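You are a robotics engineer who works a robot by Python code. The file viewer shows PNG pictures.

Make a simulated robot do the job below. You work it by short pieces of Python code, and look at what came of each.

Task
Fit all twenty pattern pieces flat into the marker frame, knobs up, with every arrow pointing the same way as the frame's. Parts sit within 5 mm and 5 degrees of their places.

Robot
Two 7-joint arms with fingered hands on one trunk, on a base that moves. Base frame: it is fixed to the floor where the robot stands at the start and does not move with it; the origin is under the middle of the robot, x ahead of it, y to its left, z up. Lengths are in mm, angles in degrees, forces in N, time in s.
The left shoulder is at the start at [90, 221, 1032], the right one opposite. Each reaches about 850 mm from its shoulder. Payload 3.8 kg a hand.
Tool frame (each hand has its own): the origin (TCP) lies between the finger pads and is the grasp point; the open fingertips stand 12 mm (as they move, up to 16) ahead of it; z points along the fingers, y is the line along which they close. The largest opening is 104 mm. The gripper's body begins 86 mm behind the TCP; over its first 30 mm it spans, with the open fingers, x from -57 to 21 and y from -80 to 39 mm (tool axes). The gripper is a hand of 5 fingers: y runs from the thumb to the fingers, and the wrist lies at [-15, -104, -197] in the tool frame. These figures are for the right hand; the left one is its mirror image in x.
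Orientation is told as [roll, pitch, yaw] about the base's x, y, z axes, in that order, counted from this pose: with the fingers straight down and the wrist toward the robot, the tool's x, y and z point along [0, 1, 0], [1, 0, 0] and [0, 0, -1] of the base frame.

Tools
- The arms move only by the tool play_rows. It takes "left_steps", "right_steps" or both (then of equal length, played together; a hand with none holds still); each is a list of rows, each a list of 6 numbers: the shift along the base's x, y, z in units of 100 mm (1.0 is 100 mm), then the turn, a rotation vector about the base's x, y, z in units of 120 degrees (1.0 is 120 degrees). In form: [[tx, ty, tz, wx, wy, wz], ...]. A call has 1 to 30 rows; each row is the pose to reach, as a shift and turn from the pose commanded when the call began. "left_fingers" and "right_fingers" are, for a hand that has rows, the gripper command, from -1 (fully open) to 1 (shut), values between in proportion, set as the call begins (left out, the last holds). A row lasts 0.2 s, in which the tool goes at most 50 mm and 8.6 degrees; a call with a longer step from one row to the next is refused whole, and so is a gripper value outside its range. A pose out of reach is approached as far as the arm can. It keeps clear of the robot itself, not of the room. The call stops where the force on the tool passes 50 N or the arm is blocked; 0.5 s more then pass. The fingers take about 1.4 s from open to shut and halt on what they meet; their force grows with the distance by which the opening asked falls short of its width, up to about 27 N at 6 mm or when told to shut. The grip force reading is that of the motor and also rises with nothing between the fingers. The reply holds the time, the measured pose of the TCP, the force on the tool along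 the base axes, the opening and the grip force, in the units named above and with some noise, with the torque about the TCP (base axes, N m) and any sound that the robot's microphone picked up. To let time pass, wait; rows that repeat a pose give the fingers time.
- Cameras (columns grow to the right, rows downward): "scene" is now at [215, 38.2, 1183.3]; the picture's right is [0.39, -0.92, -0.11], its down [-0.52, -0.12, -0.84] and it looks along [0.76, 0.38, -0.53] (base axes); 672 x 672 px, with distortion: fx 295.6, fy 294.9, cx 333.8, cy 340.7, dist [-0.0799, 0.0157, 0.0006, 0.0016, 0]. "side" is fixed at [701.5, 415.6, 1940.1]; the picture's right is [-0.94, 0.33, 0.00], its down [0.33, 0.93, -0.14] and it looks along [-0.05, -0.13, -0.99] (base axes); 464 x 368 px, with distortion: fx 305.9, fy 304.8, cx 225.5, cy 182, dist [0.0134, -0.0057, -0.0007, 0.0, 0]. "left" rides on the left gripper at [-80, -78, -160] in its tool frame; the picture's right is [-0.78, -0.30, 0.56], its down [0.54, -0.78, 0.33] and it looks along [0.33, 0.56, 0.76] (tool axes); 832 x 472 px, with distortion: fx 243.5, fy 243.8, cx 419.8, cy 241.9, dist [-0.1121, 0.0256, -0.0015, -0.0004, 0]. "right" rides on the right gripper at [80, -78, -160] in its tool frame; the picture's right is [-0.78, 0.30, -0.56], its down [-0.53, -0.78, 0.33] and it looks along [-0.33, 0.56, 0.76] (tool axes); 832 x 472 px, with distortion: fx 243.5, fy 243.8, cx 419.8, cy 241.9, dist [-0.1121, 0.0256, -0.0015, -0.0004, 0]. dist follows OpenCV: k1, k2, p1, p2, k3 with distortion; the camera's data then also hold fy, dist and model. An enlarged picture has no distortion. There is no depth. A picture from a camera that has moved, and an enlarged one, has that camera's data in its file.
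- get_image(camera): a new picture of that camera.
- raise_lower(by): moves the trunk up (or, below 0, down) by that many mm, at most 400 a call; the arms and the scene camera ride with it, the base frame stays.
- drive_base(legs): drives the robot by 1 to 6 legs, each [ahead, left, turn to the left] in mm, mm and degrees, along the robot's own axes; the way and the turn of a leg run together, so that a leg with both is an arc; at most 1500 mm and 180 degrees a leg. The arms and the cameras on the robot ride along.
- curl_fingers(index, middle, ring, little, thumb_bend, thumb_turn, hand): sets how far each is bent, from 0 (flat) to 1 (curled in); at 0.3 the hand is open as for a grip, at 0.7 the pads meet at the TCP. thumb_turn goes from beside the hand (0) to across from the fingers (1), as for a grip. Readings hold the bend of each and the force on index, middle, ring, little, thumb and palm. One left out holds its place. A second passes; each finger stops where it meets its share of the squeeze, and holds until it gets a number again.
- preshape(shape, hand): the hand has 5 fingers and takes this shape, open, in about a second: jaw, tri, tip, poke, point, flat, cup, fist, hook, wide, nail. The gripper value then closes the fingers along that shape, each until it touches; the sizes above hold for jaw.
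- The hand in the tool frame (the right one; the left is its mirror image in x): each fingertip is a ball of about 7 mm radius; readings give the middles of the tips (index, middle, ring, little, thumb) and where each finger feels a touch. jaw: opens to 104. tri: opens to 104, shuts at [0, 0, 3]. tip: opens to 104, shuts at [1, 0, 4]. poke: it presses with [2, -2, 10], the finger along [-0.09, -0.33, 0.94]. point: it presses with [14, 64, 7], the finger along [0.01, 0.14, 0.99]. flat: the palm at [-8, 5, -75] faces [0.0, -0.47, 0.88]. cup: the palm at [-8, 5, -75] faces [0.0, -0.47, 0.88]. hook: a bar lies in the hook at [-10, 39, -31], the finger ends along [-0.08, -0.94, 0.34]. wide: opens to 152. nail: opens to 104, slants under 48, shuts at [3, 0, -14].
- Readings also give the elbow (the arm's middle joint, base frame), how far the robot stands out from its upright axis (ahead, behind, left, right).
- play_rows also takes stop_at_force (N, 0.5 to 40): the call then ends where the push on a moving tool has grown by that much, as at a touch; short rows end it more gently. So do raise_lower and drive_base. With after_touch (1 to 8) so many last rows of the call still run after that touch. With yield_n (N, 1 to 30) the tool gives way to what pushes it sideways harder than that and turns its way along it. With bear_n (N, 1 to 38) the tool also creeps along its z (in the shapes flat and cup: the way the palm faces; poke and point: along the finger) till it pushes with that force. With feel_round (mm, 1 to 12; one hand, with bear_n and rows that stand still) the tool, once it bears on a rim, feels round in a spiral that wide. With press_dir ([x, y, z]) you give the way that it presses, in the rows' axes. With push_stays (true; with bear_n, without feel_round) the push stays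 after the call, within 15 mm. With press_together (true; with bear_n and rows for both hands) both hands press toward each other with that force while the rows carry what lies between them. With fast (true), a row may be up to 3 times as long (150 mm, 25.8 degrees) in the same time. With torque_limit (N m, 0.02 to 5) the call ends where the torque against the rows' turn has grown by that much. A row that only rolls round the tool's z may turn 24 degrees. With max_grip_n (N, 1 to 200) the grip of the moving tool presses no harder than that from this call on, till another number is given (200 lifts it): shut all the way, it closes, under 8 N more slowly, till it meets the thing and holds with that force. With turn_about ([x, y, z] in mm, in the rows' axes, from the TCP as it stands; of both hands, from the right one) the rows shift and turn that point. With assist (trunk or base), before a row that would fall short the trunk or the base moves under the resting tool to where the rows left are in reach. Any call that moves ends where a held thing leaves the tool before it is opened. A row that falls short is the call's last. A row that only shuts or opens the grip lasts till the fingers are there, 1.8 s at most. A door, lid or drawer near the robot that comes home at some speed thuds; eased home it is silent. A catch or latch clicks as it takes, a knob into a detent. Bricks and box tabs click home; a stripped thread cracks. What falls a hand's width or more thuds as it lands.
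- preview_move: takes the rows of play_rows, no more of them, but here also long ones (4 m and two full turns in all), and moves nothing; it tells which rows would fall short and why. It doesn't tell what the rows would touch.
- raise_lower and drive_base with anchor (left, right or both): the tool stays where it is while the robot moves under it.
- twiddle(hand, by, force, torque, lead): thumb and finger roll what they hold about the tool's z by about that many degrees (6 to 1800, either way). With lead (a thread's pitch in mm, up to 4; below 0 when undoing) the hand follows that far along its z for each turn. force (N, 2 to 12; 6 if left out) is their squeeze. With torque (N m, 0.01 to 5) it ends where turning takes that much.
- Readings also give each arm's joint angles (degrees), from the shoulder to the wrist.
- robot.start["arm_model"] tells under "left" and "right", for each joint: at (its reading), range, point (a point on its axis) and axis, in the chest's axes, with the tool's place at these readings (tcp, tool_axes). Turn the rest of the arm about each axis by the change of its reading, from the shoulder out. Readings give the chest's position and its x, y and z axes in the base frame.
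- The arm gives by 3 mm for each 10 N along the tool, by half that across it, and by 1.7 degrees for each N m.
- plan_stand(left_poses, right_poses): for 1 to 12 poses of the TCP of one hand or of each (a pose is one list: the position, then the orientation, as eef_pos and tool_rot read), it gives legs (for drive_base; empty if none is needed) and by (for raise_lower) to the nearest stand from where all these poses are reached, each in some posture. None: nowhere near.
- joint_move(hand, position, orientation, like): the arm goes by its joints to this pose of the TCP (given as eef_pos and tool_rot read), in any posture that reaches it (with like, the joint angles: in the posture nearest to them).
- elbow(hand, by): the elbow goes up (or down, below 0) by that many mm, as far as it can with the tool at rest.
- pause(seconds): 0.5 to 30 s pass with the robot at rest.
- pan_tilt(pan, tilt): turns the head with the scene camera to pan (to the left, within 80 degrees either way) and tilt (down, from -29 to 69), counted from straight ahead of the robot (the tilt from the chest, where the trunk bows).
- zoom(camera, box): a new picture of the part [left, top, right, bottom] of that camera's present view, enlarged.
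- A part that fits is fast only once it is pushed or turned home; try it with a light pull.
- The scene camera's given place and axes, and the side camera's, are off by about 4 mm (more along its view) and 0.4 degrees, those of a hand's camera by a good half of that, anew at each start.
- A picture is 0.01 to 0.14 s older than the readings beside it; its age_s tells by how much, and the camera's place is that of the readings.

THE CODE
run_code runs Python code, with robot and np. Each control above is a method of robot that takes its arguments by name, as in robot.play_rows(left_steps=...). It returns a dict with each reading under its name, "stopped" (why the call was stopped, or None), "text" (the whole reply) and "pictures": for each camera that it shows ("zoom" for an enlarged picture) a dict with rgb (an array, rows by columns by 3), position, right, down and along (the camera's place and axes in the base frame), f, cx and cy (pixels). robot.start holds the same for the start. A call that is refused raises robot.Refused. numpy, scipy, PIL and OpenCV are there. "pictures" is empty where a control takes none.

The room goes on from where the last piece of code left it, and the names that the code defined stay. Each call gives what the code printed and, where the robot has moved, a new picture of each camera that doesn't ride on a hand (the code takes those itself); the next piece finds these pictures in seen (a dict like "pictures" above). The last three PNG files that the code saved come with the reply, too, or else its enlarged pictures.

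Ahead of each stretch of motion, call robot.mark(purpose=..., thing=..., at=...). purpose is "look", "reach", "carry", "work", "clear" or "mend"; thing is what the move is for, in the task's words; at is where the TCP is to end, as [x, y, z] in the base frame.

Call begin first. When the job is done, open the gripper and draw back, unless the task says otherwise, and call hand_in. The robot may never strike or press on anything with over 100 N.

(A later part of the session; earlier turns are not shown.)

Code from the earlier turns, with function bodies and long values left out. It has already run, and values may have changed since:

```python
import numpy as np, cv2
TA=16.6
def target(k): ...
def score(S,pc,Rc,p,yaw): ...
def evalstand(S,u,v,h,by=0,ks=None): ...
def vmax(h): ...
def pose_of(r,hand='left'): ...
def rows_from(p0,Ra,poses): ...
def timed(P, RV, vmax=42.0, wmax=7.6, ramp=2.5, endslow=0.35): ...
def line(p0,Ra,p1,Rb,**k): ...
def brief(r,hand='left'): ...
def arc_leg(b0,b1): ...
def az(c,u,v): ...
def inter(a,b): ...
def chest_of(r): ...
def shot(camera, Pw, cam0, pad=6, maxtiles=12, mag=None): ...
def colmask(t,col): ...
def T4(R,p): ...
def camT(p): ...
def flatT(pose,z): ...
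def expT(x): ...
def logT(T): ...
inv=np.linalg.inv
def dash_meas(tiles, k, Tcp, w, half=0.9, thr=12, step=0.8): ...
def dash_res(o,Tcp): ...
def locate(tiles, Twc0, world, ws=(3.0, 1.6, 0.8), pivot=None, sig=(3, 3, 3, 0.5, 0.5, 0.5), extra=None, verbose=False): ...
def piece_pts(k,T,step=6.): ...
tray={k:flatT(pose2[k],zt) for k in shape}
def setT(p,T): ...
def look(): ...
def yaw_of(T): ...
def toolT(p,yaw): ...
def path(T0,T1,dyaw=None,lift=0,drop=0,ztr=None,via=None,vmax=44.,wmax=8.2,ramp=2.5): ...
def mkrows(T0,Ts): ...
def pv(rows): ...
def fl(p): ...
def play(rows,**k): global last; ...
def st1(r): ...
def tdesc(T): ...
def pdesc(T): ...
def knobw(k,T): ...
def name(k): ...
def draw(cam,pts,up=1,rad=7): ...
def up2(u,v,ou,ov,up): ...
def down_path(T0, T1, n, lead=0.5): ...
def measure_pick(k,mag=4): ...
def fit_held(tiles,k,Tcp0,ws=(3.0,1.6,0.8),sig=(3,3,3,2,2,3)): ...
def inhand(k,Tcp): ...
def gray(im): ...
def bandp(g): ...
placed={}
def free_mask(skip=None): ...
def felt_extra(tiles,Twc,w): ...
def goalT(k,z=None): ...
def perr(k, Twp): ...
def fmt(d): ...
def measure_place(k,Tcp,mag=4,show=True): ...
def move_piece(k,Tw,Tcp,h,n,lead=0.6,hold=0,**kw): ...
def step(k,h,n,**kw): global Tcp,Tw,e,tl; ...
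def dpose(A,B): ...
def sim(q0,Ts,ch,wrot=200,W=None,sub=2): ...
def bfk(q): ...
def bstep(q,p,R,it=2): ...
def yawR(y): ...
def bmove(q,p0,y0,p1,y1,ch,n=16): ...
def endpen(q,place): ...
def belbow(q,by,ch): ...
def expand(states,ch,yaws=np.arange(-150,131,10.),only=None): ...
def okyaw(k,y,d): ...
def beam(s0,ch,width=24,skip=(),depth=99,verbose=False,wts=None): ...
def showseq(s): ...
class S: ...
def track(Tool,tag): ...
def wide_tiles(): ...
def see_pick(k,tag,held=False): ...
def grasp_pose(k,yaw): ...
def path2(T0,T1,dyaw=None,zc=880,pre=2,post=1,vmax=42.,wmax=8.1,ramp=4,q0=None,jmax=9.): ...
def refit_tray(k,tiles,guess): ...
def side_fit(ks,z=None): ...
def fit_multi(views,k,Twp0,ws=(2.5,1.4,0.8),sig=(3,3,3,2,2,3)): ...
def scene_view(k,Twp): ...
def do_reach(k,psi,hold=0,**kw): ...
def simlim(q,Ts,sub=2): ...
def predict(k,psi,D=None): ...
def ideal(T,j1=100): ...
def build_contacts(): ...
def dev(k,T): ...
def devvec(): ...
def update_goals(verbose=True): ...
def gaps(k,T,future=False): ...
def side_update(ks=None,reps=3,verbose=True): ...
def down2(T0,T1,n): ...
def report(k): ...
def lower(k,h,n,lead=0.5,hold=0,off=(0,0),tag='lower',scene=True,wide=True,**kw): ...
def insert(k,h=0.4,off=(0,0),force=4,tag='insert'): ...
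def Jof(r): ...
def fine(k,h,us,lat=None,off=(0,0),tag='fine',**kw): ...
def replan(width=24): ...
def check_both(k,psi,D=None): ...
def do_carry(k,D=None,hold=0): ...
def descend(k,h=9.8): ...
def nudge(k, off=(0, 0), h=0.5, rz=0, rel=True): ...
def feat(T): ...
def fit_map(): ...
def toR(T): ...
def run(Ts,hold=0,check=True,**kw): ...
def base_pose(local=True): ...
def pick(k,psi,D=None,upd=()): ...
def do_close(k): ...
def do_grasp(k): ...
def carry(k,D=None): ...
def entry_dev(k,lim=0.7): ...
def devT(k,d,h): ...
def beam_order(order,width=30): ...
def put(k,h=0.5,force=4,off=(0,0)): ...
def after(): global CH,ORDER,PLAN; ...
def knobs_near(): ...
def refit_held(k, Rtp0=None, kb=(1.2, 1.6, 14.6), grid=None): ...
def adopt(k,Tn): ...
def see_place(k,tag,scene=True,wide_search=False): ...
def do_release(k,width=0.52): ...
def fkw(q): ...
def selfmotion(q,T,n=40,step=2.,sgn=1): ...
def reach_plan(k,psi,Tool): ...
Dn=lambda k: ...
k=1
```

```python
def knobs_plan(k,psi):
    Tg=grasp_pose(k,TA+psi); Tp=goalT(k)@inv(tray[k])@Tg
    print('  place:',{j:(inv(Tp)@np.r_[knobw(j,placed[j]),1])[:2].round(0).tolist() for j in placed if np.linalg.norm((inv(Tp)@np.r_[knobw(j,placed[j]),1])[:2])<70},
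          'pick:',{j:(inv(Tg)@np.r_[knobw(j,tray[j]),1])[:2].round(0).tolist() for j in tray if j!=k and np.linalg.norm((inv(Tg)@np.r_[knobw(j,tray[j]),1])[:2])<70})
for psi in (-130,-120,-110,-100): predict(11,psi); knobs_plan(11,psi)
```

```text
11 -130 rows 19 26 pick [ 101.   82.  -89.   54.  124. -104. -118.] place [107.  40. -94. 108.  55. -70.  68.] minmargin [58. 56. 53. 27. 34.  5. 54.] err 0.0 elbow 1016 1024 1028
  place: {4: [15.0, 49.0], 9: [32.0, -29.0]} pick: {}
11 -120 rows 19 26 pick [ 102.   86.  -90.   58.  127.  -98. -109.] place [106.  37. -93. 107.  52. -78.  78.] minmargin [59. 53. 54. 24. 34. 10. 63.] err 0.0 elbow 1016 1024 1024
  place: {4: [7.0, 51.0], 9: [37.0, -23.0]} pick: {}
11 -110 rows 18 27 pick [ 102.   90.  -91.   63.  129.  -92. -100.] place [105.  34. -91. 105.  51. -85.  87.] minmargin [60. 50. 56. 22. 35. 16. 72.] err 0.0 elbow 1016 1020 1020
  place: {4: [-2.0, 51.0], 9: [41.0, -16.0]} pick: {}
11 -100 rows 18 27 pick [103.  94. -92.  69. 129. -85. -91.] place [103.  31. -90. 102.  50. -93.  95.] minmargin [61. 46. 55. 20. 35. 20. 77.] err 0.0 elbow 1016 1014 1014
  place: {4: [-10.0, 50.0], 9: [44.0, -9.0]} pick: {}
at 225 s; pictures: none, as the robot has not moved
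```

```python
k=11; pick(11,-120,upd=[1,16,9]); e=carry(k); knobs_near()
```

```text
> 19 rows 4.2s  stop None t 229.3 F [0.5, -0.3, 0.2] w 26.2 gf 0.0 q [95.9, 86.1, -78.2, 59.3, 124.4, -101.9, -105.2] elbow z 1024.0
  [reach] cmd [109.78 471.07  21.21   1.13  -1.25  47.24] miss [ 0.38  0.38 -1.04 -0.14 -0.03  0.21] abs [ 1.44  0.28 -1.59 -0.07  0.05  0.36]
  knob in tool [ 0.27  2.17 40.97] [ 1.6  2.  -0.3 -0.  -0.1 -0. ] (170, 0.01)
  side 1 [-0.29  0.23  0.28] change [ 0.04  0.08 -0.02] n 464 mad 0.03
  side 16 [-0.65 -0.23  0.38] change [ 0.02  0.24 -0.08] n 473 mad 0.03
  side 9 [-0.78 -0.5  -0.12] change [ 0.01  0.04 -0.01] n 424 mad 0.03
  goals: least gap 0.75 at (5, 13, (-1, 0)) {5: [0.4, -0.1, 0.2], 11: [-0.6, -0.3, 0.2], 12: [0.3, 0.0, 0.0], 17: [-0.6, -0.2, 0.0]}
> 3 rows 1.0s  stop None t 230.3 F [0.4, -0.3, -0.7] w 26.2 gf 0.0 q [92.7, 85.7, -79.6, 58.8, 126.0, -98.6, -107.7] elbow z 1023.5
  [down] cmd [ -0.11  -0.14 -27.11   0.03   0.04  -0.  ] miss [ 1.03  0.03  0.74 -0.12 -0.05  0.12] abs [ 2.2   0.07 -0.29 -0.08 -0.02  0.34]
  knob in tool [-0.42  2.04 15.15] [ 1.7  4.   0.1 -0.  -0.   0.1] (117, 0.01)
> 1 rows 1.8s  stop None t 232.1 F [0.4, -0.3, 0.2] w 2.9 gf 5.1 q [92.7, 85.8, -79.6, 58.9, 126.0, -98.6, -107.7] elbow z 1019.8
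   [3.1, 3.4, 0.1, 0.0, 5.5, 0.0]
  held {'n': 105, 'mad': 0.007, 'sd': [0.02, 0.08, 0.15, 0.18, 0.32, 0.16], 'x': [-2.27, -0.92, 0.64, -0.48, 0.69, -0.74]} knob base in tool [ 1.   -0.12 14.5 ] tilt [-0.23  0.89]
> 26 rows 5.5s  stop None t 237.6 F [-0.5, -0.4, -0.6] w 1.3 gf 4.8 q [101.2, 37.2, -82.8, 107.3, 50.9, -84.5, 74.6] elbow z 1008.4
  [carry] cmd [ -21.41 -539.25   37.41   -1.02   -0.31   87.16] miss [-1.22  0.65  0.52  0.12  0.18  0.07] abs [-0.18  0.56 -0.21  0.09  0.27  0.22]
  cam [-1.6  0.7  1.4 -0.  -0.   0.1] {10: (123, 0.06), 18: (119, 0.05), 8: (190, 0.05), 19: (261, 0.08), 3: (27, 0.05), 7: (87, 0.08), 4: (106, 0.04), 6: (258, 0.09), 9: (186, 0.07), 16: (281, 0.05), 1: (179, 0.08), 'felt': (326, 0.59)}
  scene [ 0.1 -0.   1.4 -0.  -0.1  0. ] 13 (322, 0.59) | hand only dx=-1.43 dy=-1.16 dz=30.85 rx=-1.15 ry=0.53 rz=2.82 worst=3.08 zlo=30.09 zhi=31.82
  held {'v': [(107, 0.06), (145, 0.12)], 'sd': [0.03, 0.03, 0.05, 0.07, 0.11, 0.07], 'x': [0.22, 0.37, -0.67, 0.31, -0.47, -0.3]} slip [-0.21  0.22 -1.35 -0.71 -0.13  2.47]
  ERR dx=-1.23 dy=-0.8 dz=30.18 rx=-0.84 ry=0.06 rz=2.53 worst=2.71 zlo=29.68 zhi=30.7
  gaps {4: 1.45, 9: -1.48, 16: 0.63} future {15: -1.27, 17: 0.57} | knob base in tool [ 1.3  -0.07 15.85] tilt [0.28 1.4 ] [4.6, 4.3, 0.1, 0.0, 5.5, 0.1] 1.3
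> 4 rows 1.3s  stop None t 238.9 F [-0.2, 0.2, -1.1] w 2.8 gf 4.6 q [99.2, 38.1, -83.8, 107.8, 48.7, -81.5, 73.3] elbow z 1002.7
  [lower] cmd [  0.04  -0.55 -20.11   0.22  -0.66  -2.5 ] miss [-1.    0.54  0.09 -0.14  0.34  0.09] abs [-0.39  0.66 -0.39 -0.07  0.45  0.27]
  cam [-0.9 -0.1 -0.  -0.1  0.   0.1] {10: (39, 0.07), 18: (114, 0.05), 8: (191, 0.05), 19: (273, 0.09), 7: (106, 0.06), 4: (131, 0.05), 6: (269, 0.08), 9: (166, 0.06), 16: (232, 0.05), 1: (160, 0.07), 'felt': (309, 0.58)}
  scene [-0.1 -0.   0.2 -0.  -0.  -0. ] 13 (314, 0.57) | hand only dx=-1.25 dy=-1.05 dz=10.76 rx=0.04 ry=0.76 rz=0.7 worst=1.65 zlo=10.29 zhi=11.19
  held {'v': [(105, 0.02), (139, 0.03)], 'sd': [0.02, 0.02, 0.03, 0.05, 0.07, 0.04], 'x': [-0.03, 0.15, -0.2, 0.28, 0.2, 0.1]} slip [-0.48  0.    0.67  0.68  1.    0.71]
  ERR dx=-1.28 dy=-0.9 dz=10.55 rx=0.32 ry=0.96 rz=0.8 worst=1.74 zlo=9.81 zhi=11.05
  gaps {4: 1.89, 9: -0.53, 16: 0.25} future {15: -0.38, 17: 1.68} | knob base in tool [ 1.7  -0.33 15.18] tilt [-0.93  1.44] [3.4, 4.1, 0.0, 0.0, 6.0, 0.0] 2.8
  knob 4 in tool [ 8.8 49.6 26.7]
  knob 9 in tool [ 37.3 -24.8  25.3]
at 239 s; pictures: scene, side, a.png
```

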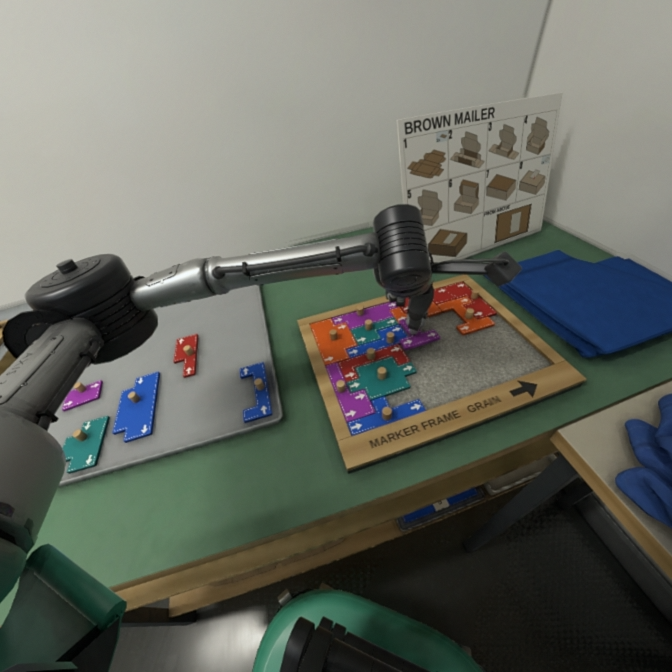

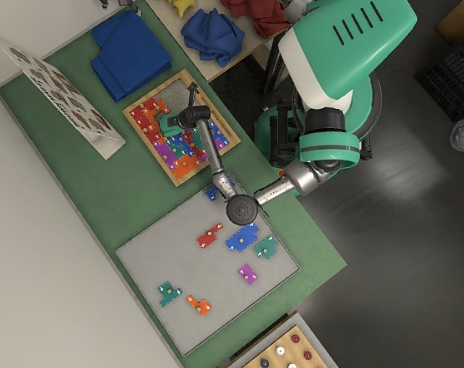

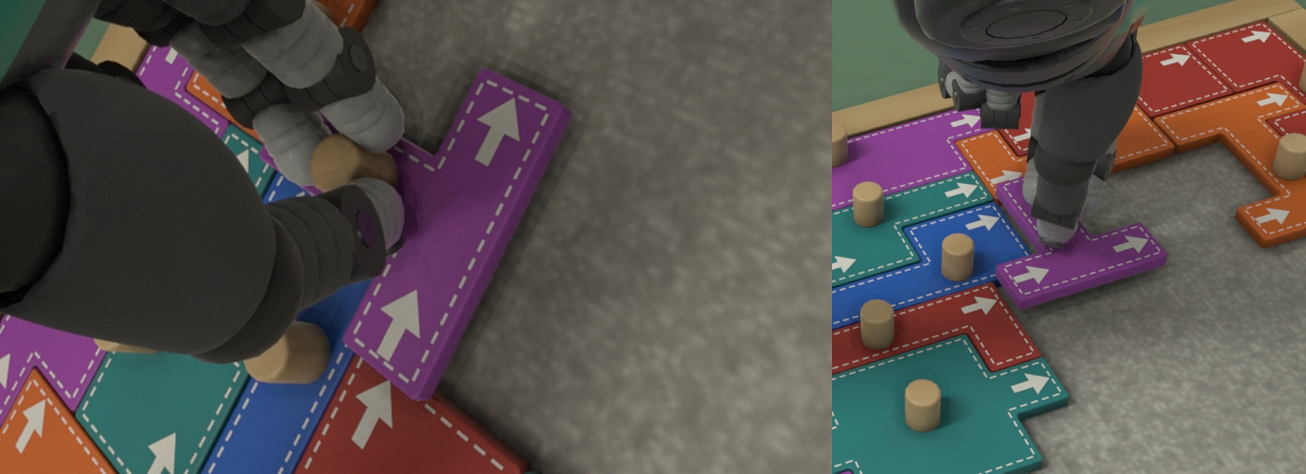

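```python
e=put(k,h=0.2)
```

```text
entry [-0.15 -0.83  0.16] min gap 1.46 goal [-0.6  -0.31  0.15]
> 6 rows 1.7s  stop None t 240.6 F [-1.1, 1.3, 0.5] w 2.8 gf 4.6 q [97.9, 38.7, -84.1, 107.7, 47.5, -79.4, 73.0] elbow z 998.3
  [insert] cmd [  0.63  -0.37 -10.29  -1.09   0.22  -0.75] miss [ 0.66  0.49 -0.28  0.3   0.    0.11] abs [ 0.86  0.84 -0.7   0.32  0.26  0.32]
  cam [ 0.1 -0.8 -1.8 -0.   0.1 -0. ] {10: (23, 0.09), 18: (67, 0.06), 8: (191, 0.04), 19: (267, 0.09), 7: (44, 0.12), 4: (161, 0.07), 6: (273, 0.09), 9: (170, 0.16), 16: (228, 0.03), 1: (143, 0.05), 'felt': (305, 0.59)}
  scene [-0. -0. -0. -0. -0. -0.] 13 (311, 0.52) | hand only dx=-0.55 dy=0.74 dz=0.4 rx=-0.14 ry=0.43 rz=-0.02 worst=0.74 zlo=0.18 zhi=0.73
  held {'v': [(104, 0.01), (137, 0.02)], 'sd': [0.02, 0.02, 0.03, 0.05, 0.07, 0.04], 'x': [-0.02, 0.05, -0.02, 0.16, 0.15, 0.08]} slip [-0.22 -0.01  0.45 -0.07  0.29 -0.04]
  ERR dx=-0.57 dy=0.78 dz=0.37 rx=0.02 ry=0.58 rz=0.06 worst=0.82 zlo=0.03 zhi=0.71
  gaps {4: 0.34, 9: 0.17, 16: 0.75} future {15: 1.74, 17: 0.42} | knob base in tool [ 1.86 -0.46 14.72] tilt [-1.13  1.66] [3.2, 3.7, 0.0, 0.1, 5.7, 0.0] 2.8
at 241 s; pictures: scene, side, a.png
```

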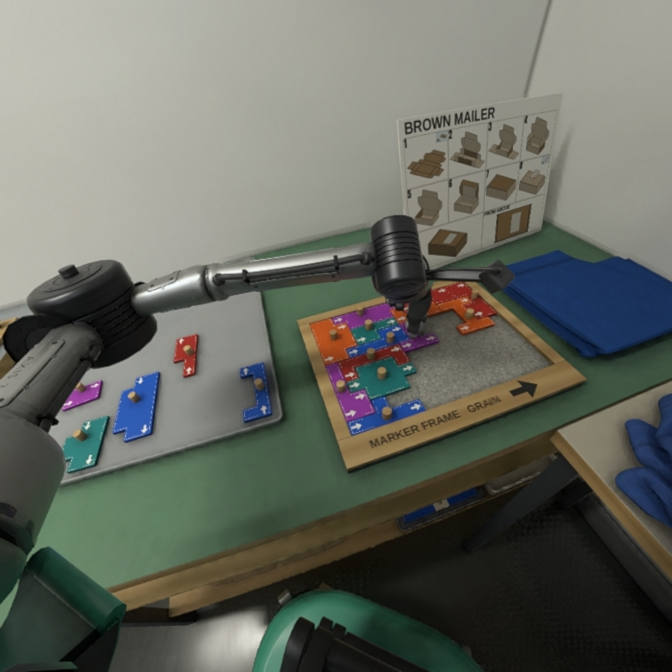

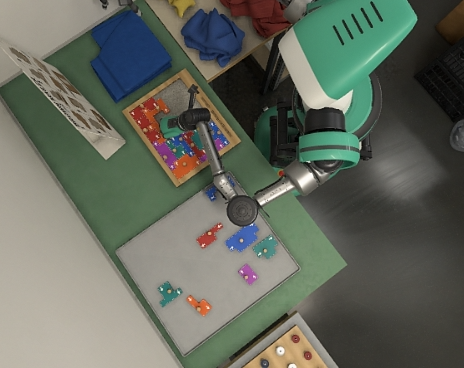

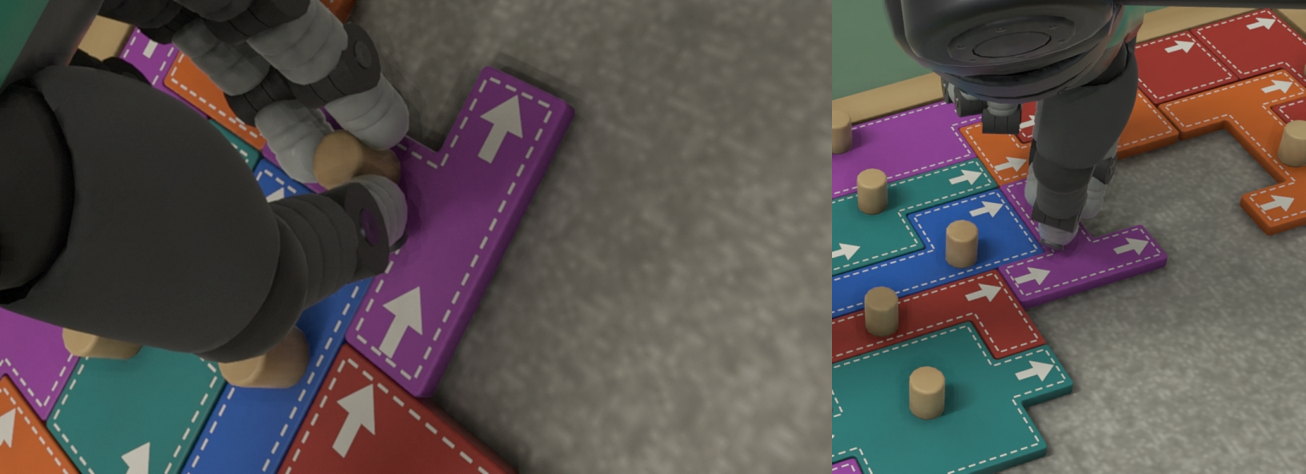

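```python
e=nudge(k,off=(-0.35,-0.1),h=0.3)
```

```text
> 3 rows 0.7s  stop None t 241.3 F [0.0, 0.6, 0.4] w 1.8 gf 5.5 q [97.7, 38.8, -84.0, 108.0, 47.3, -79.1, 73.5] elbow z 997.7
  [nudge] cmd [-0.82 -0.32 -0.06 -0.56 -0.15 -0.06] miss [-0.01 -0.37 -0.02  0.05  0.11  0.07] abs [ 0.86  0.47 -0.73  0.37  0.37  0.39]
  cam [-1.3  0.1 -1.9 -0.   0.1  0.1] {10: (20, 0.09), 18: (70, 0.05), 8: (185, 0.04), 19: (268, 0.1), 7: (42, 0.11), 4: (168, 0.08), 6: (270, 0.08), 9: (164, 0.18), 16: (225, 0.03), 1: (145, 0.05), 'felt': (305, 0.59)}
  scene [ 0.   0.1  0.  -0.   0.   0. ] 13 (309, 0.5) | hand only dx=0.15 dy=-0.1 dz=0.03 rx=-0.17 ry=-0.06 rz=0.48 worst=0.43 zlo=-0.07 zhi=0.16
  held {'v': [(104, 0.04), (135, 0.07)], 'sd': [0.02, 0.03, 0.04, 0.06, 0.09, 0.05], 'x': [-0.08, 0.08, -0.03, 0.14, 0.21, 0.12]} slip [ 0.08  0.22 -0.27  0.07  0.08  0.54]
  ERR dx=0.07 dy=-0.02 dz=0.01 rx=-0.02 ry=0.15 rz=0.61 worst=0.42 zlo=-0.08 zhi=0.11
  gaps {4: 1.04, 9: 0.93, 16: 1.55} future {15: 0.62, 17: 0.78} | knob base in tool [ 1.93 -0.24 15.  ] tilt [-1.23  1.66] [2.8, 4.5, 0.0, 0.1, 5.5, 0.1] 1.8
at 241 s; pictures: scene, side, a.png
```

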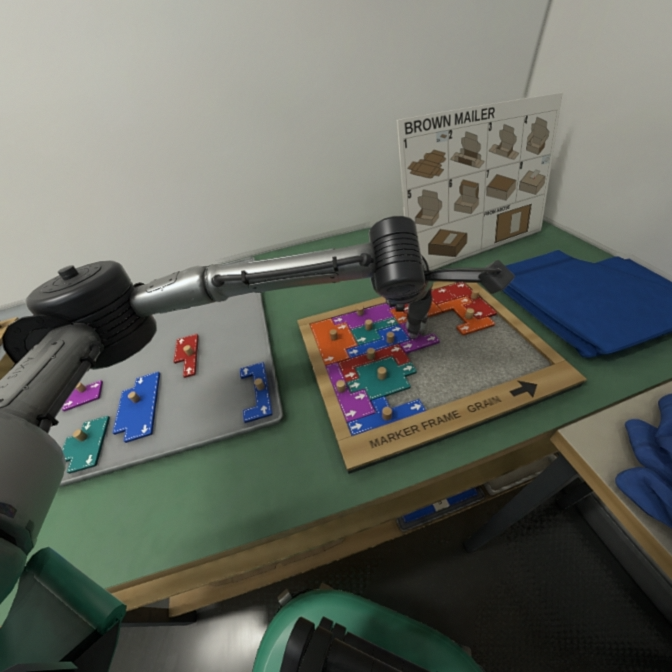

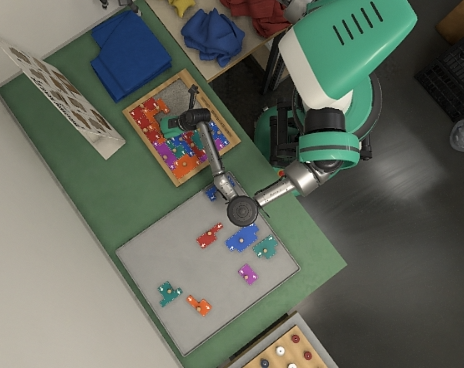

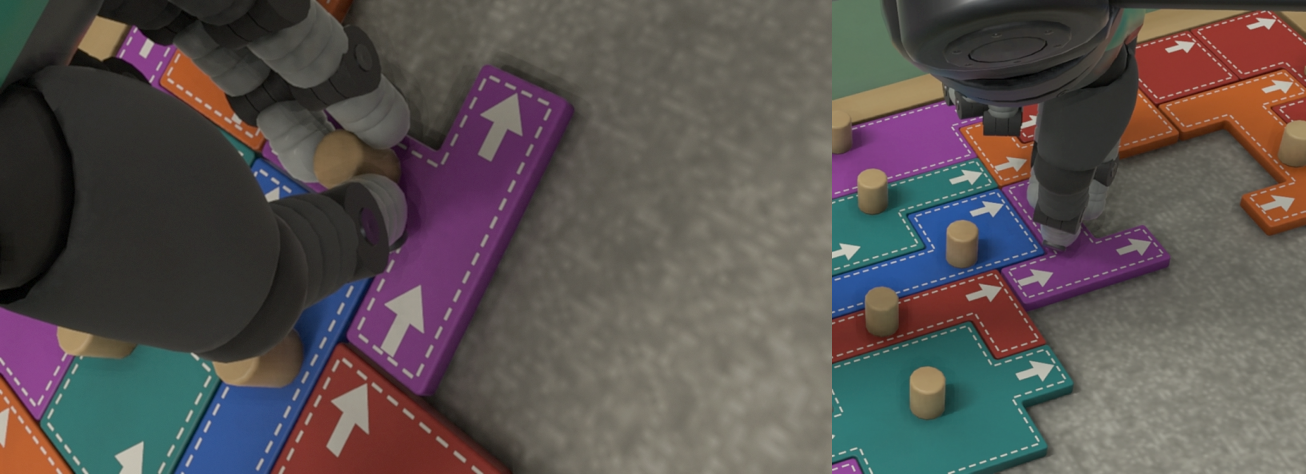

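```python
e=do_release(k,0.54); after()
for psi in (-150,-140,-130,-120,-110): predict(17,psi); knobs_plan(17,psi)
```

```text
> 1 rows 1.6s  stop None t 242.9 F [0.4, 0.0, 0.3] w 25.0 gf 0.1 q [97.6, 38.8, -84.0, 108.0, 47.3, -79.1, 73.5] elbow z 997.7
  [release] cmd [0. 0. 0. 0. 0. 0.] miss [-0.42 -0.72 -0.48  0.02  0.07 -0.02] abs [ 0.44 -0.26 -1.21  0.39  0.44  0.37]
  cam [-1.5 -0.5 -1.9  0.   0.1  0.1] {10: (17, 0.08), 18: (53, 0.08), 8: (176, 0.05), 19: (270, 0.11), 7: (44, 0.1), 4: (170, 0.08), 6: (272, 0.09), 9: (161, 0.12), 16: (220, 0.03), 1: (146, 0.06), 'felt': (306, 0.58)}
  scene [-0.  -0.1  0.   0.   0.   0. ] 13 (310, 0.78) | hand only dx=0.6 dy=-0.94 dz=0.06 rx=-0.11 ry=-0.05 rz=0.21 worst=1.06 zlo=-0.01 zhi=0.15
  held {'v': [(122, 0.02), (128, 0.04)], 'sd': [0.01, 0.02, 0.03, 0.04, 0.06, 0.03], 'x': [0.0, 0.07, -0.12, 0.14, 0.05, 0.02]} slip [-0.03 -0.23  0.42  0.11 -0.2  -0.36]
  ERR dx=0.6 dy=-0.87 dz=-0.06 rx=0.03 ry=-0.0 rz=0.23 worst=1.01 zlo=-0.07 zhi=-0.04
  goals: least gap 0.64 at (12, 15, (0, 1)) {2: [-0.1, -0.0, 0.2], 5: [0.4, -0.4, -0.0], 12: [0.3, -0.2, 0.0], 15: [-0.0, -0.4, 0.4], 17: [-0.3, -0.3, 0.1]}
total 27.5
17 psi -140 D   91 c   4.5 pen   0.0 [ 100.  119.  -91.  102.  124. -101. -119.] [ 99.  33. -85.  97.  53. -70.  58.] [1043.  998.]
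15 psi -130 D   89 c   4.1 pen   0.0 [  93.  108.  -85.   99.  129.  -90. -104.] [ 95.  31. -82. 110.  46. -85.  74.] [1047.  982.]
 5 psi   40 D -192 c   2.9 pen   0.0 [ 90.  88. -78.  73.  56. -70.  70.] [ 95.  40. -79.  98. 113. -75. -60.] [1025.  986.]
12 psi -100 D  -89 c   1.8 pen   0.0 [ 90.  97. -80.  94. 127. -70. -74.] [ 97.  17. -80.  74. 116. -97. -93.] [1038.  988.]
20 psi  -80 D  -89 c   4.6 pen   2.0 [ 90. 103. -81. 134.  96. -46. -14.] [ 99.  -3. -78.  43. 113. -91. -86.] [1045.  998.]
 2 psi   50 D -179 c   6.3 pen   2.0 [ 99.  63. -84.  52.  51. -80.  80.] [ 98.   7. -76.  47. 105. -72. -57.] [1014.  994.]
14 psi -120 D   -6 c   3.2 pen   0.0 [  84.  103.  -80.   69.  132.  -98. -117.] [ 95.  16. -76.  70.  99. -67. -40.] [1049.  979.]
17 -150 rows 28 25 pick [  99.  116.  -90.  101.  121. -105. -126.] place [100.  35. -86.  98.  59. -64.  47.] minmargin [65. 30. 57. 14. 32.  4. 46.] err 0.0 elbow 997 1005 1005
  place: {4: [50.0, 5.0], 6: [-33.0, 59.0], 11: [22.0, -36.0]} pick: {}
17 -140 rows 27 26 pick [ 101.  119.  -92.  101.  123. -102. -119.] place [100.  33. -86.  98.  54. -70.  58.] minmargin [66. 28. 55. 13. 32.  8. 53.] err 0.0 elbow 997 1001 1001
  place: {4: [49.0, 14.0], 6: [-43.0, 52.0], 11: [29.0, -32.0]} pick: {}
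17 -130 rows 27 26 pick [ 103.  122.  -93.  102.  125.  -98. -112.] place [ 99.  30. -85.  97.  49. -77.  68.] minmargin [65. 25. 54. 11. 33. 11. 60.] err 0.0 elbow 997 997 997
  place: {4: [46.0, 22.0], 6: [-51.0, 44.0], 11: [34.0, -27.0]} pick: {}
17 -120 rows 26 27 pick [ 106.  125.  -94.  103.  125.  -94. -104.] place [ 98.  27. -84.  96.  47. -85.  77.] minmargin [64. 22. 53. 10. 34. 16. 68.] err 0.0 elbow 997 993 993
  place: {4: [42.0, 29.0], 6: [-57.0, 34.0], 11: [39.0, -20.0]} pick: {}
17 -110 rows 25 28 pick [108. 128. -95. 105. 125. -90. -97.] place [ 97.  23. -83.  93.  45. -92.  85.] minmargin [62. 18. 52.  6. 35. 20. 75.] err 0.0 elbow 997 988 988
  place: {4: [36.0, 36.0], 6: [-62.0, 23.0], 11: [42.0, -13.0]} pick: {}
at 243 s; pictures: scene, side, a.png
```

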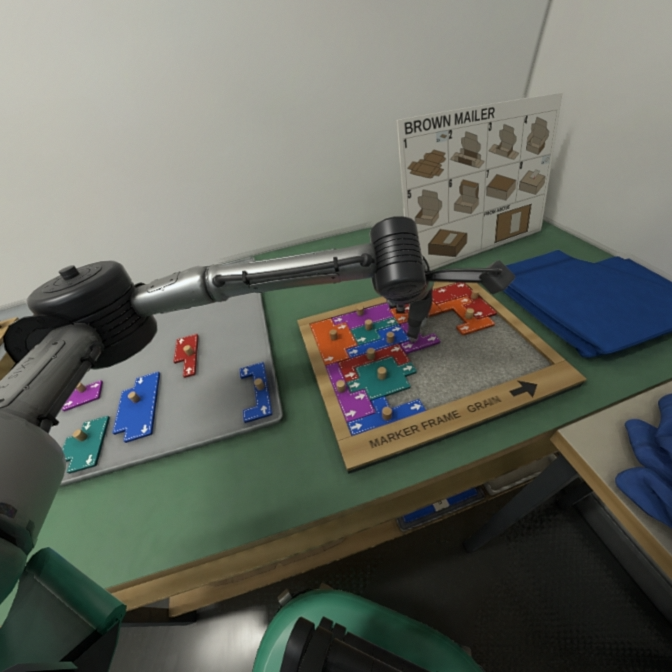

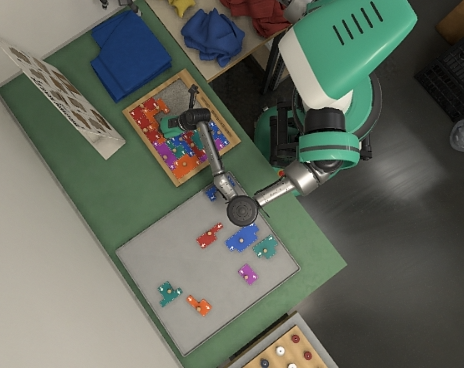

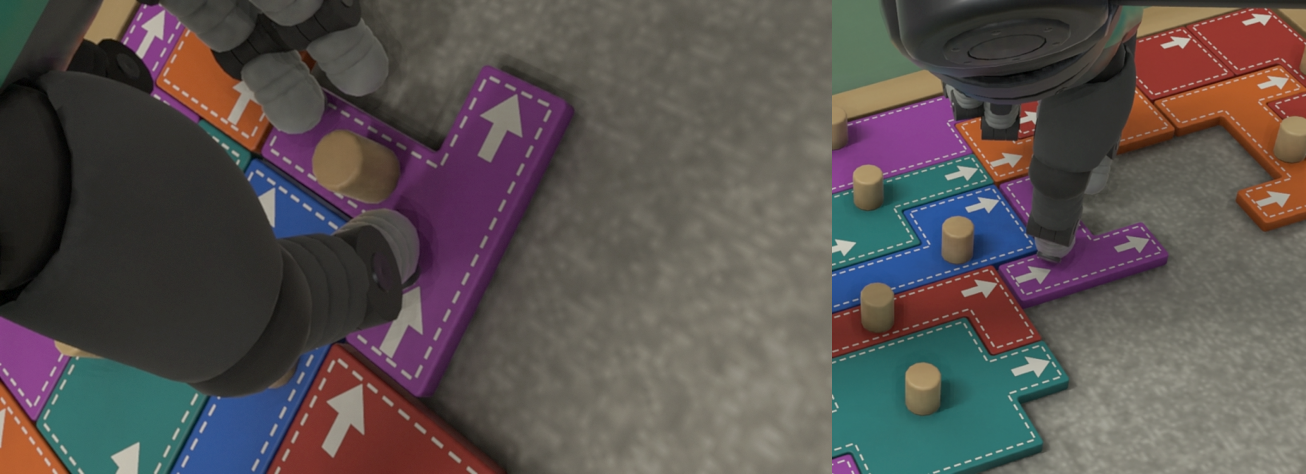

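```python
k=17; pick(17,-135,upd=[11,9,4,6,16]); e=carry(k); knobs_near()
```

```text
> 27 rows 5.9s  stop None t 248.8 F [0.1, 0.7, -0.2] w 26.2 gf 0.0 q [102.8, 120.7, -87.6, 102.3, 125.6, -104.0, -111.8] elbow z 1040.2
  [reach] cmd [-166.77  546.34   20.22    2.59   -0.55  -98.92] miss [ 1.11 -0.26  0.57  0.01  0.06  0.14] abs [ 2.   -0.12 -0.04  0.02 -0.03  0.36]
  knob in tool [-0.46  2.08 42.57] [ 1.6  3.2 -0.5 -0.1  0.   0.1] (184, 0.01)
  side 11 [ 0.04 -1.21  0.37] change [ 0.   -0.03 -0.02] n 599 mad 0.04
  side 9 [-0.75 -0.29  0.12] change [0.03 0.21 0.24] n 780 mad 0.03
  side 4 [-0.8  -0.17 -0.06] change [ 0.07  0.14 -0.11] n 517 mad 0.03
  side 6 [-0.46 -0.19 -0.21] change [0.02 0.   0.01] n 468 mad 0.03
  side 16 [-0.62 -0.23  0.36] change [ 0.03  0.   -0.02] n 861 mad 0.05
  goals: least gap 0.63 at (12, 15, (0, 1)) {2: [-0.1, -0.0, 0.2], 5: [0.4, -0.4, -0.0], 12: [0.3, -0.2, 0.0], 15: [-0.0, -0.5, 0.4], 17: [-0.3, -0.2, 0.1]}
> 3 rows 1.0s  stop None t 249.8 F [0.8, 0.7, 0.0] w 26.2 gf 0.1 q [101.9, 120.5, -91.6, 102.2, 124.4, -100.0, -114.4] elbow z 1036.8
  [down] cmd [ -0.45   0.11 -27.83  -0.05  -0.1    0.  ] miss [ 0.68 -0.19  0.48  0.05  0.1   0.11] abs [ 2.01 -0.16  0.1   0.11  0.11  0.39]
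  knob in tool [-0.06  1.95 14.88] [ 1.3  2.5 -0.4 -0.   0.  -0. ] (132, 0.01)
> 1 rows 1.8s  stop None t 251.6 F [-0.8, -0.7, -1.0] w 4.1 gf 5.2 q [102.0, 120.5, -91.6, 102.3, 124.5, -100.1, -114.4] elbow z 1037.8
   [2.5, 2.8, 0.0, 0.0, 4.7, 0.0]
  held {'n': 140, 'mad': 0.007, 'sd': [0.02, 0.05, 0.09, 0.05, 0.06, 0.03], 'x': [0.6, 1.36, 0.06, -0.15, -0.06, 1.08]} knob base in tool [ 0.42  3.34 14.82] tilt [0.03 0.07]
> 26 rows 5.6s  stop None t 257.2 F [-0.2, -0.4, -0.5] w 3.9 gf 4.8 q [100.0, 32.2, -79.6, 99.0, 53.6, -78.2, 59.8] elbow z 1000.6
  [carry] cmd [ 177.36 -586.01   38.15   -0.08   -0.11   89.96] miss [0.33 0.5  0.31 0.11 0.05 0.08] abs [ 1.42  0.63 -0.19  0.08  0.15  0.33]
  cam [-0.9 -1.8 -1.  -0.1  0.   0. ] {10: (14, 0.06), 18: (117, 0.04), 8: (136, 0.05), 19: (252, 0.08), 7: (18, 0.03), 6: (249, 0.06), 9: (220, 0.04), 16: (144, 0.04), 1: (94, 0.05), 11: (203, 0.04), 'felt': (264, 0.48)}
  scene [ 0.4 -0.1 -7.5  0.1  0.2  0. ] 10 (192, 0.84) | hand only dx=-1.11 dy=0.19 dz=31.12 rx=-1.22 ry=2.36 rz=0.39 worst=1.41 zlo=28.14 zhi=32.71
  held {'v': [(138, 0.03), (186, 0.06)], 'sd': [0.01, 0.02, 0.02, 0.03, 0.02, 0.02], 'x': [0.03, 0.05, -0.1, 0.17, -0.03, -0.02]} slip [-0.67 -0.22 -0.3  -1.04  2.2   0.31]
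  ERR dx=-1.09 dy=0.24 dz=31.01 rx=-1.05 ry=2.33 rz=0.37 worst=1.37 zlo=28.16 zhi=32.56
  gaps {4: 0.7, 6: 0.59, 11: -0.2} future {15: 1.58} | knob base in tool [ 0.73  2.71 15.12] tilt [-0.78  2.36] [2.8, 3.1, 0.1, 0.0, 4.6, 0.0] 3.9
> 4 rows 1.3s  stop None t 258.5 F [-0.7, -0.9, -0.3] w 3.9 gf 5.2 q [97.3, 33.6, -81.6, 100.8, 49.1, -74.0, 62.1] elbow z 991.6
  [lower] cmd [ -0.15  -0.36 -21.21  -1.94  -1.61  -0.35] miss [ 0.58  0.19 -1.12  0.14 -0.05 -0.14] abs [ 1.8   0.6  -1.43  0.24  0.04  0.15]
  cam [-0.8 -0.1 -2.5 -0.1  0.   0.1] {18: (31, 0.04), 8: (128, 0.06), 19: (252, 0.08), 6: (241, 0.07), 9: (148, 0.04), 16: (128, 0.04), 1: (72, 0.05), 11: (194, 0.04), 'felt': (251, 0.5)}
  scene [ 0.  -0.1  5.4 -0.1 -0.1 -0. ] 14 (272, 0.49) | hand only dx=-0.07 dy=0.59 dz=8.77 rx=-0.07 ry=0.21 rz=-0.11 worst=0.65 zlo=8.53 zhi=8.91
  held {'v': [(138, 0.01), (181, 0.03)], 'sd': [0.01, 0.02, 0.03, 0.03, 0.02, 0.02], 'x': [0.02, 0.04, -0.06, 0.06, 0.05, 0.02]} slip [-0.01  0.    0.03 -0.09  0.13  0.05]
  ERR dx=-0.06 dy=0.63 dz=8.71 rx=-0.01 ry=0.26 rz=-0.09 worst=0.68 zlo=8.46 zhi=8.86
  gaps {4: 0.58, 6: 0.65, 11: 0.69} future {15: 1.77} | knob base in tool [ 0.74  2.7  15.09] tilt [-0.8   2.53] [2.8, 3.2, 0.1, 0.0, 4.7, 0.0] 3.9
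  knob 4 in tool [47.8 16.8 23.9]
  knob 6 in tool [-45.9  49.   26.2]
  knob 11 in tool [ 30.5 -30.1  22.1]
at 259 s; pictures: scene, side, a.png
```

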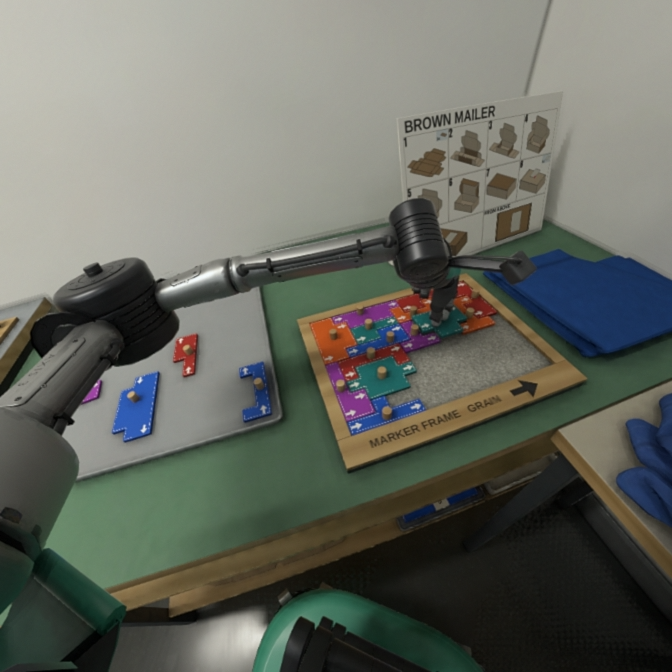

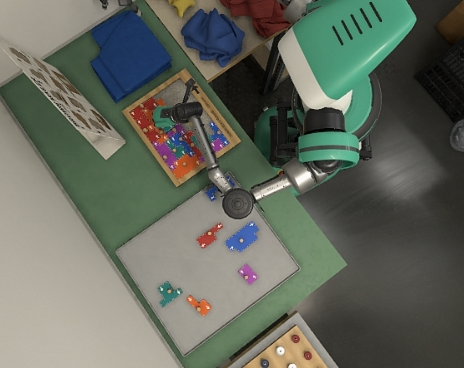

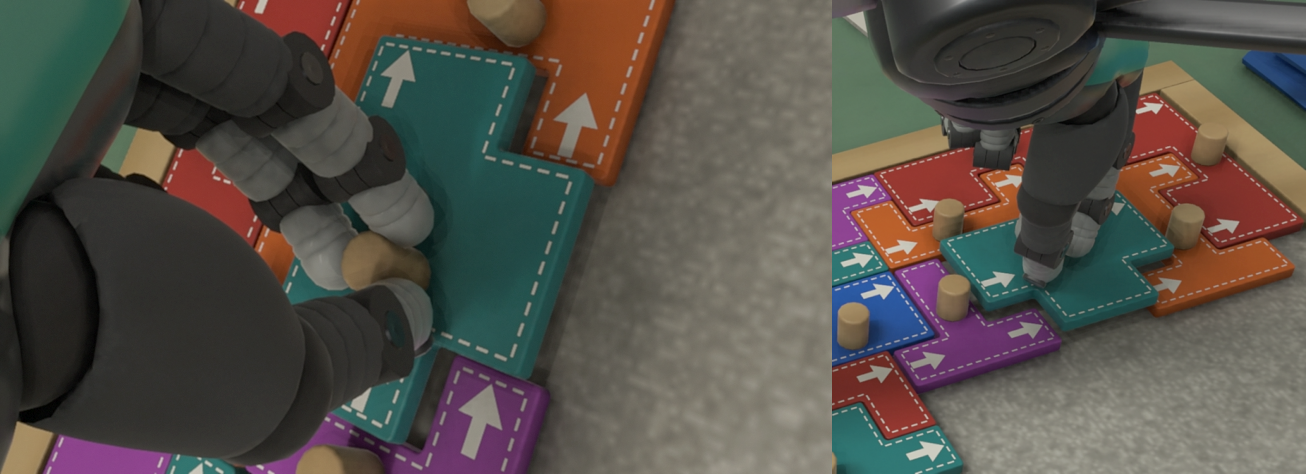

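```python
e=put(k,h=0.3)
```

```text
entry [-0.28 -0.36  0.14] min gap 0.76 goal [-0.27 -0.21  0.1 ]
> 6 rows 1.7s  stop None t 260.2 F [-0.1, -0.1, -0.5] w 4.1 gf 5.0 q [96.4, 33.6, -82.0, 100.9, 48.1, -73.5, 62.7] elbow z 985.7
  [insert] cmd [-0.28 -0.06 -9.05 -0.16 -0.11  0.02] miss [-1.39 -0.26 -0.09  0.23  0.05 -0.09] abs [ 0.08  0.23 -0.89  0.38  0.12  0.13]
  cam [-1.7  0.1 -2.1 -0.   0.1  0.2] {8: (132, 0.04), 19: (241, 0.1), 7: (12, 0.08), 4: (26, 0.03), 6: (335, 0.13), 9: (102, 0.04), 16: (126, 0.05), 1: (69, 0.06), 11: (192, 0.03), 'felt': (249, 0.41)}
  scene [-0.2  0.1  0.4  0.  -0.   0. ] 14 (270, 0.74) | hand only dx=-0.18 dy=-1.38 dz=0.3 rx=0.26 ry=-0.0 rz=0.5 worst=1.67 zlo=0.15 zhi=0.45
  held {'v': [(138, 0.02), (176, 0.06)], 'sd': [0.01, 0.02, 0.03, 0.03, 0.03, 0.02], 'x': [0.03, 0.03, -0.09, 0.09, -0.01, 0.01]} slip [ 0.06  0.05  0.    0.34 -0.24  0.6 ]
  ERR dx=-0.15 dy=-1.35 dz=0.21 rx=0.35 ry=-0.01 rz=0.51 worst=1.65 zlo=-0.0 zhi=0.42
  gaps {4: 2.21, 6: 0.04, 11: 0.4} future {15: -0.04} | knob base in tool [ 0.74  2.78 15.09] tilt [-0.88  2.12] [2.8, 3.2, 0.0, 0.0, 4.8, 0.0] 4.1
at 260 s; pictures: scene, side, a.png
```

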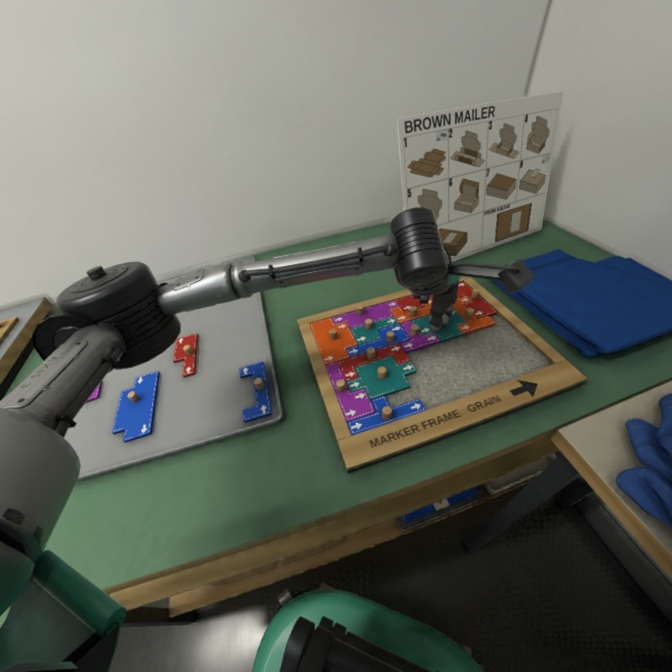

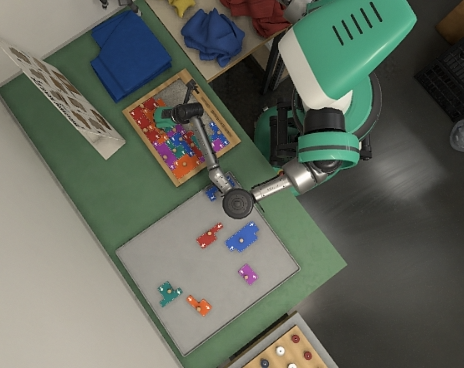

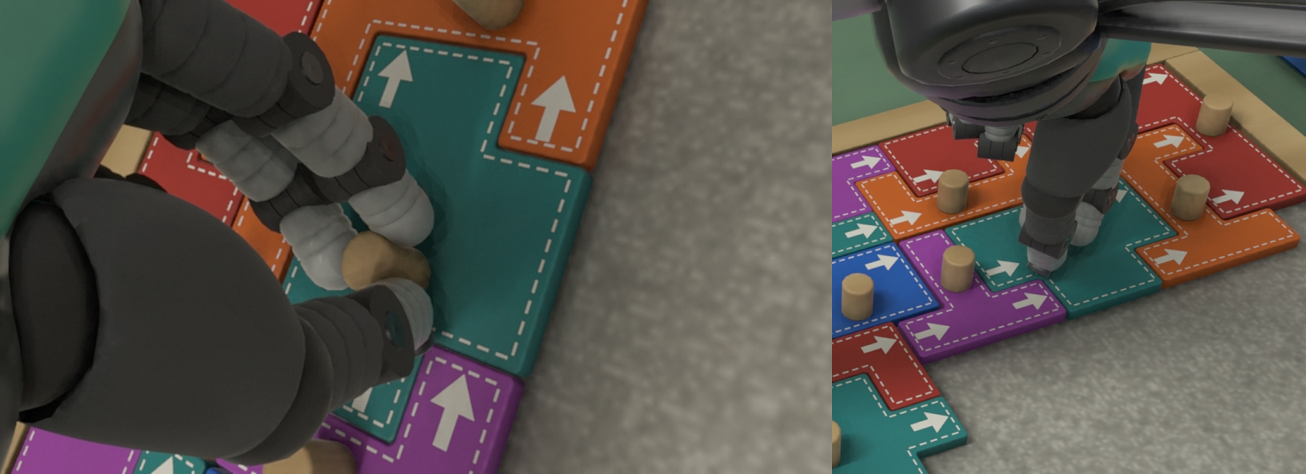

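```python
e=nudge(k,off=(0,0.25),h=0.3)
```

```text
> 3 rows 0.7s  stop None t 260.9 F [0.1, 0.3, 0.2] w 4.1 gf 4.6 q [96.1, 33.8, -81.6, 100.4, 48.8, -72.5, 61.7] elbow z 987.9
  [nudge] cmd [ 1.68  0.37  0.11 -0.1   0.34 -0.51] miss [ 0.33 -0.13  0.31 -0.4  -0.03  0.23] abs [ 0.41  0.11 -0.58 -0.01  0.09  0.36]
  cam [-0.8  0.4 -0.5 -0.1 -0.2  0.2] {8: (136, 0.05), 19: (263, 0.09), 4: (28, 0.04), 6: (354, 0.15), 9: (109, 0.03), 16: (124, 0.05), 1: (65, 0.06), 11: (193, 0.03), 'felt': (248, 0.44)}
  scene [-0.   0.   0.1  0.  -0.   0. ] 14 (270, 0.75) | hand only dx=0.24 dy=0.41 dz=0.69 rx=-0.43 ry=-0.18 rz=-0.22 worst=0.54 zlo=0.33 zhi=1.04
  held {'v': [(140, 0.03), (172, 0.05)], 'sd': [0.01, 0.03, 0.03, 0.03, 0.03, 0.02], 'x': [0.04, 0.11, -0.21, 0.14, -0.03, 0.02]} slip [-0.03  0.   -0.15 -0.21  0.18 -0.44]
  ERR dx=0.28 dy=0.52 dz=0.47 rx=-0.29 ry=-0.21 rz=-0.21 worst=0.64 zlo=0.18 zhi=0.77
  gaps {4: 0.7, 6: 0.62, 11: 0.96} future {15: 1.59} | knob base in tool [ 0.76  2.75 15.24] tilt [-0.85  2.39] [2.8, 3.4, 0.0, 0.1, 4.8, 0.0] 4.1
at 261 s; pictures: scene, side, a.png
```

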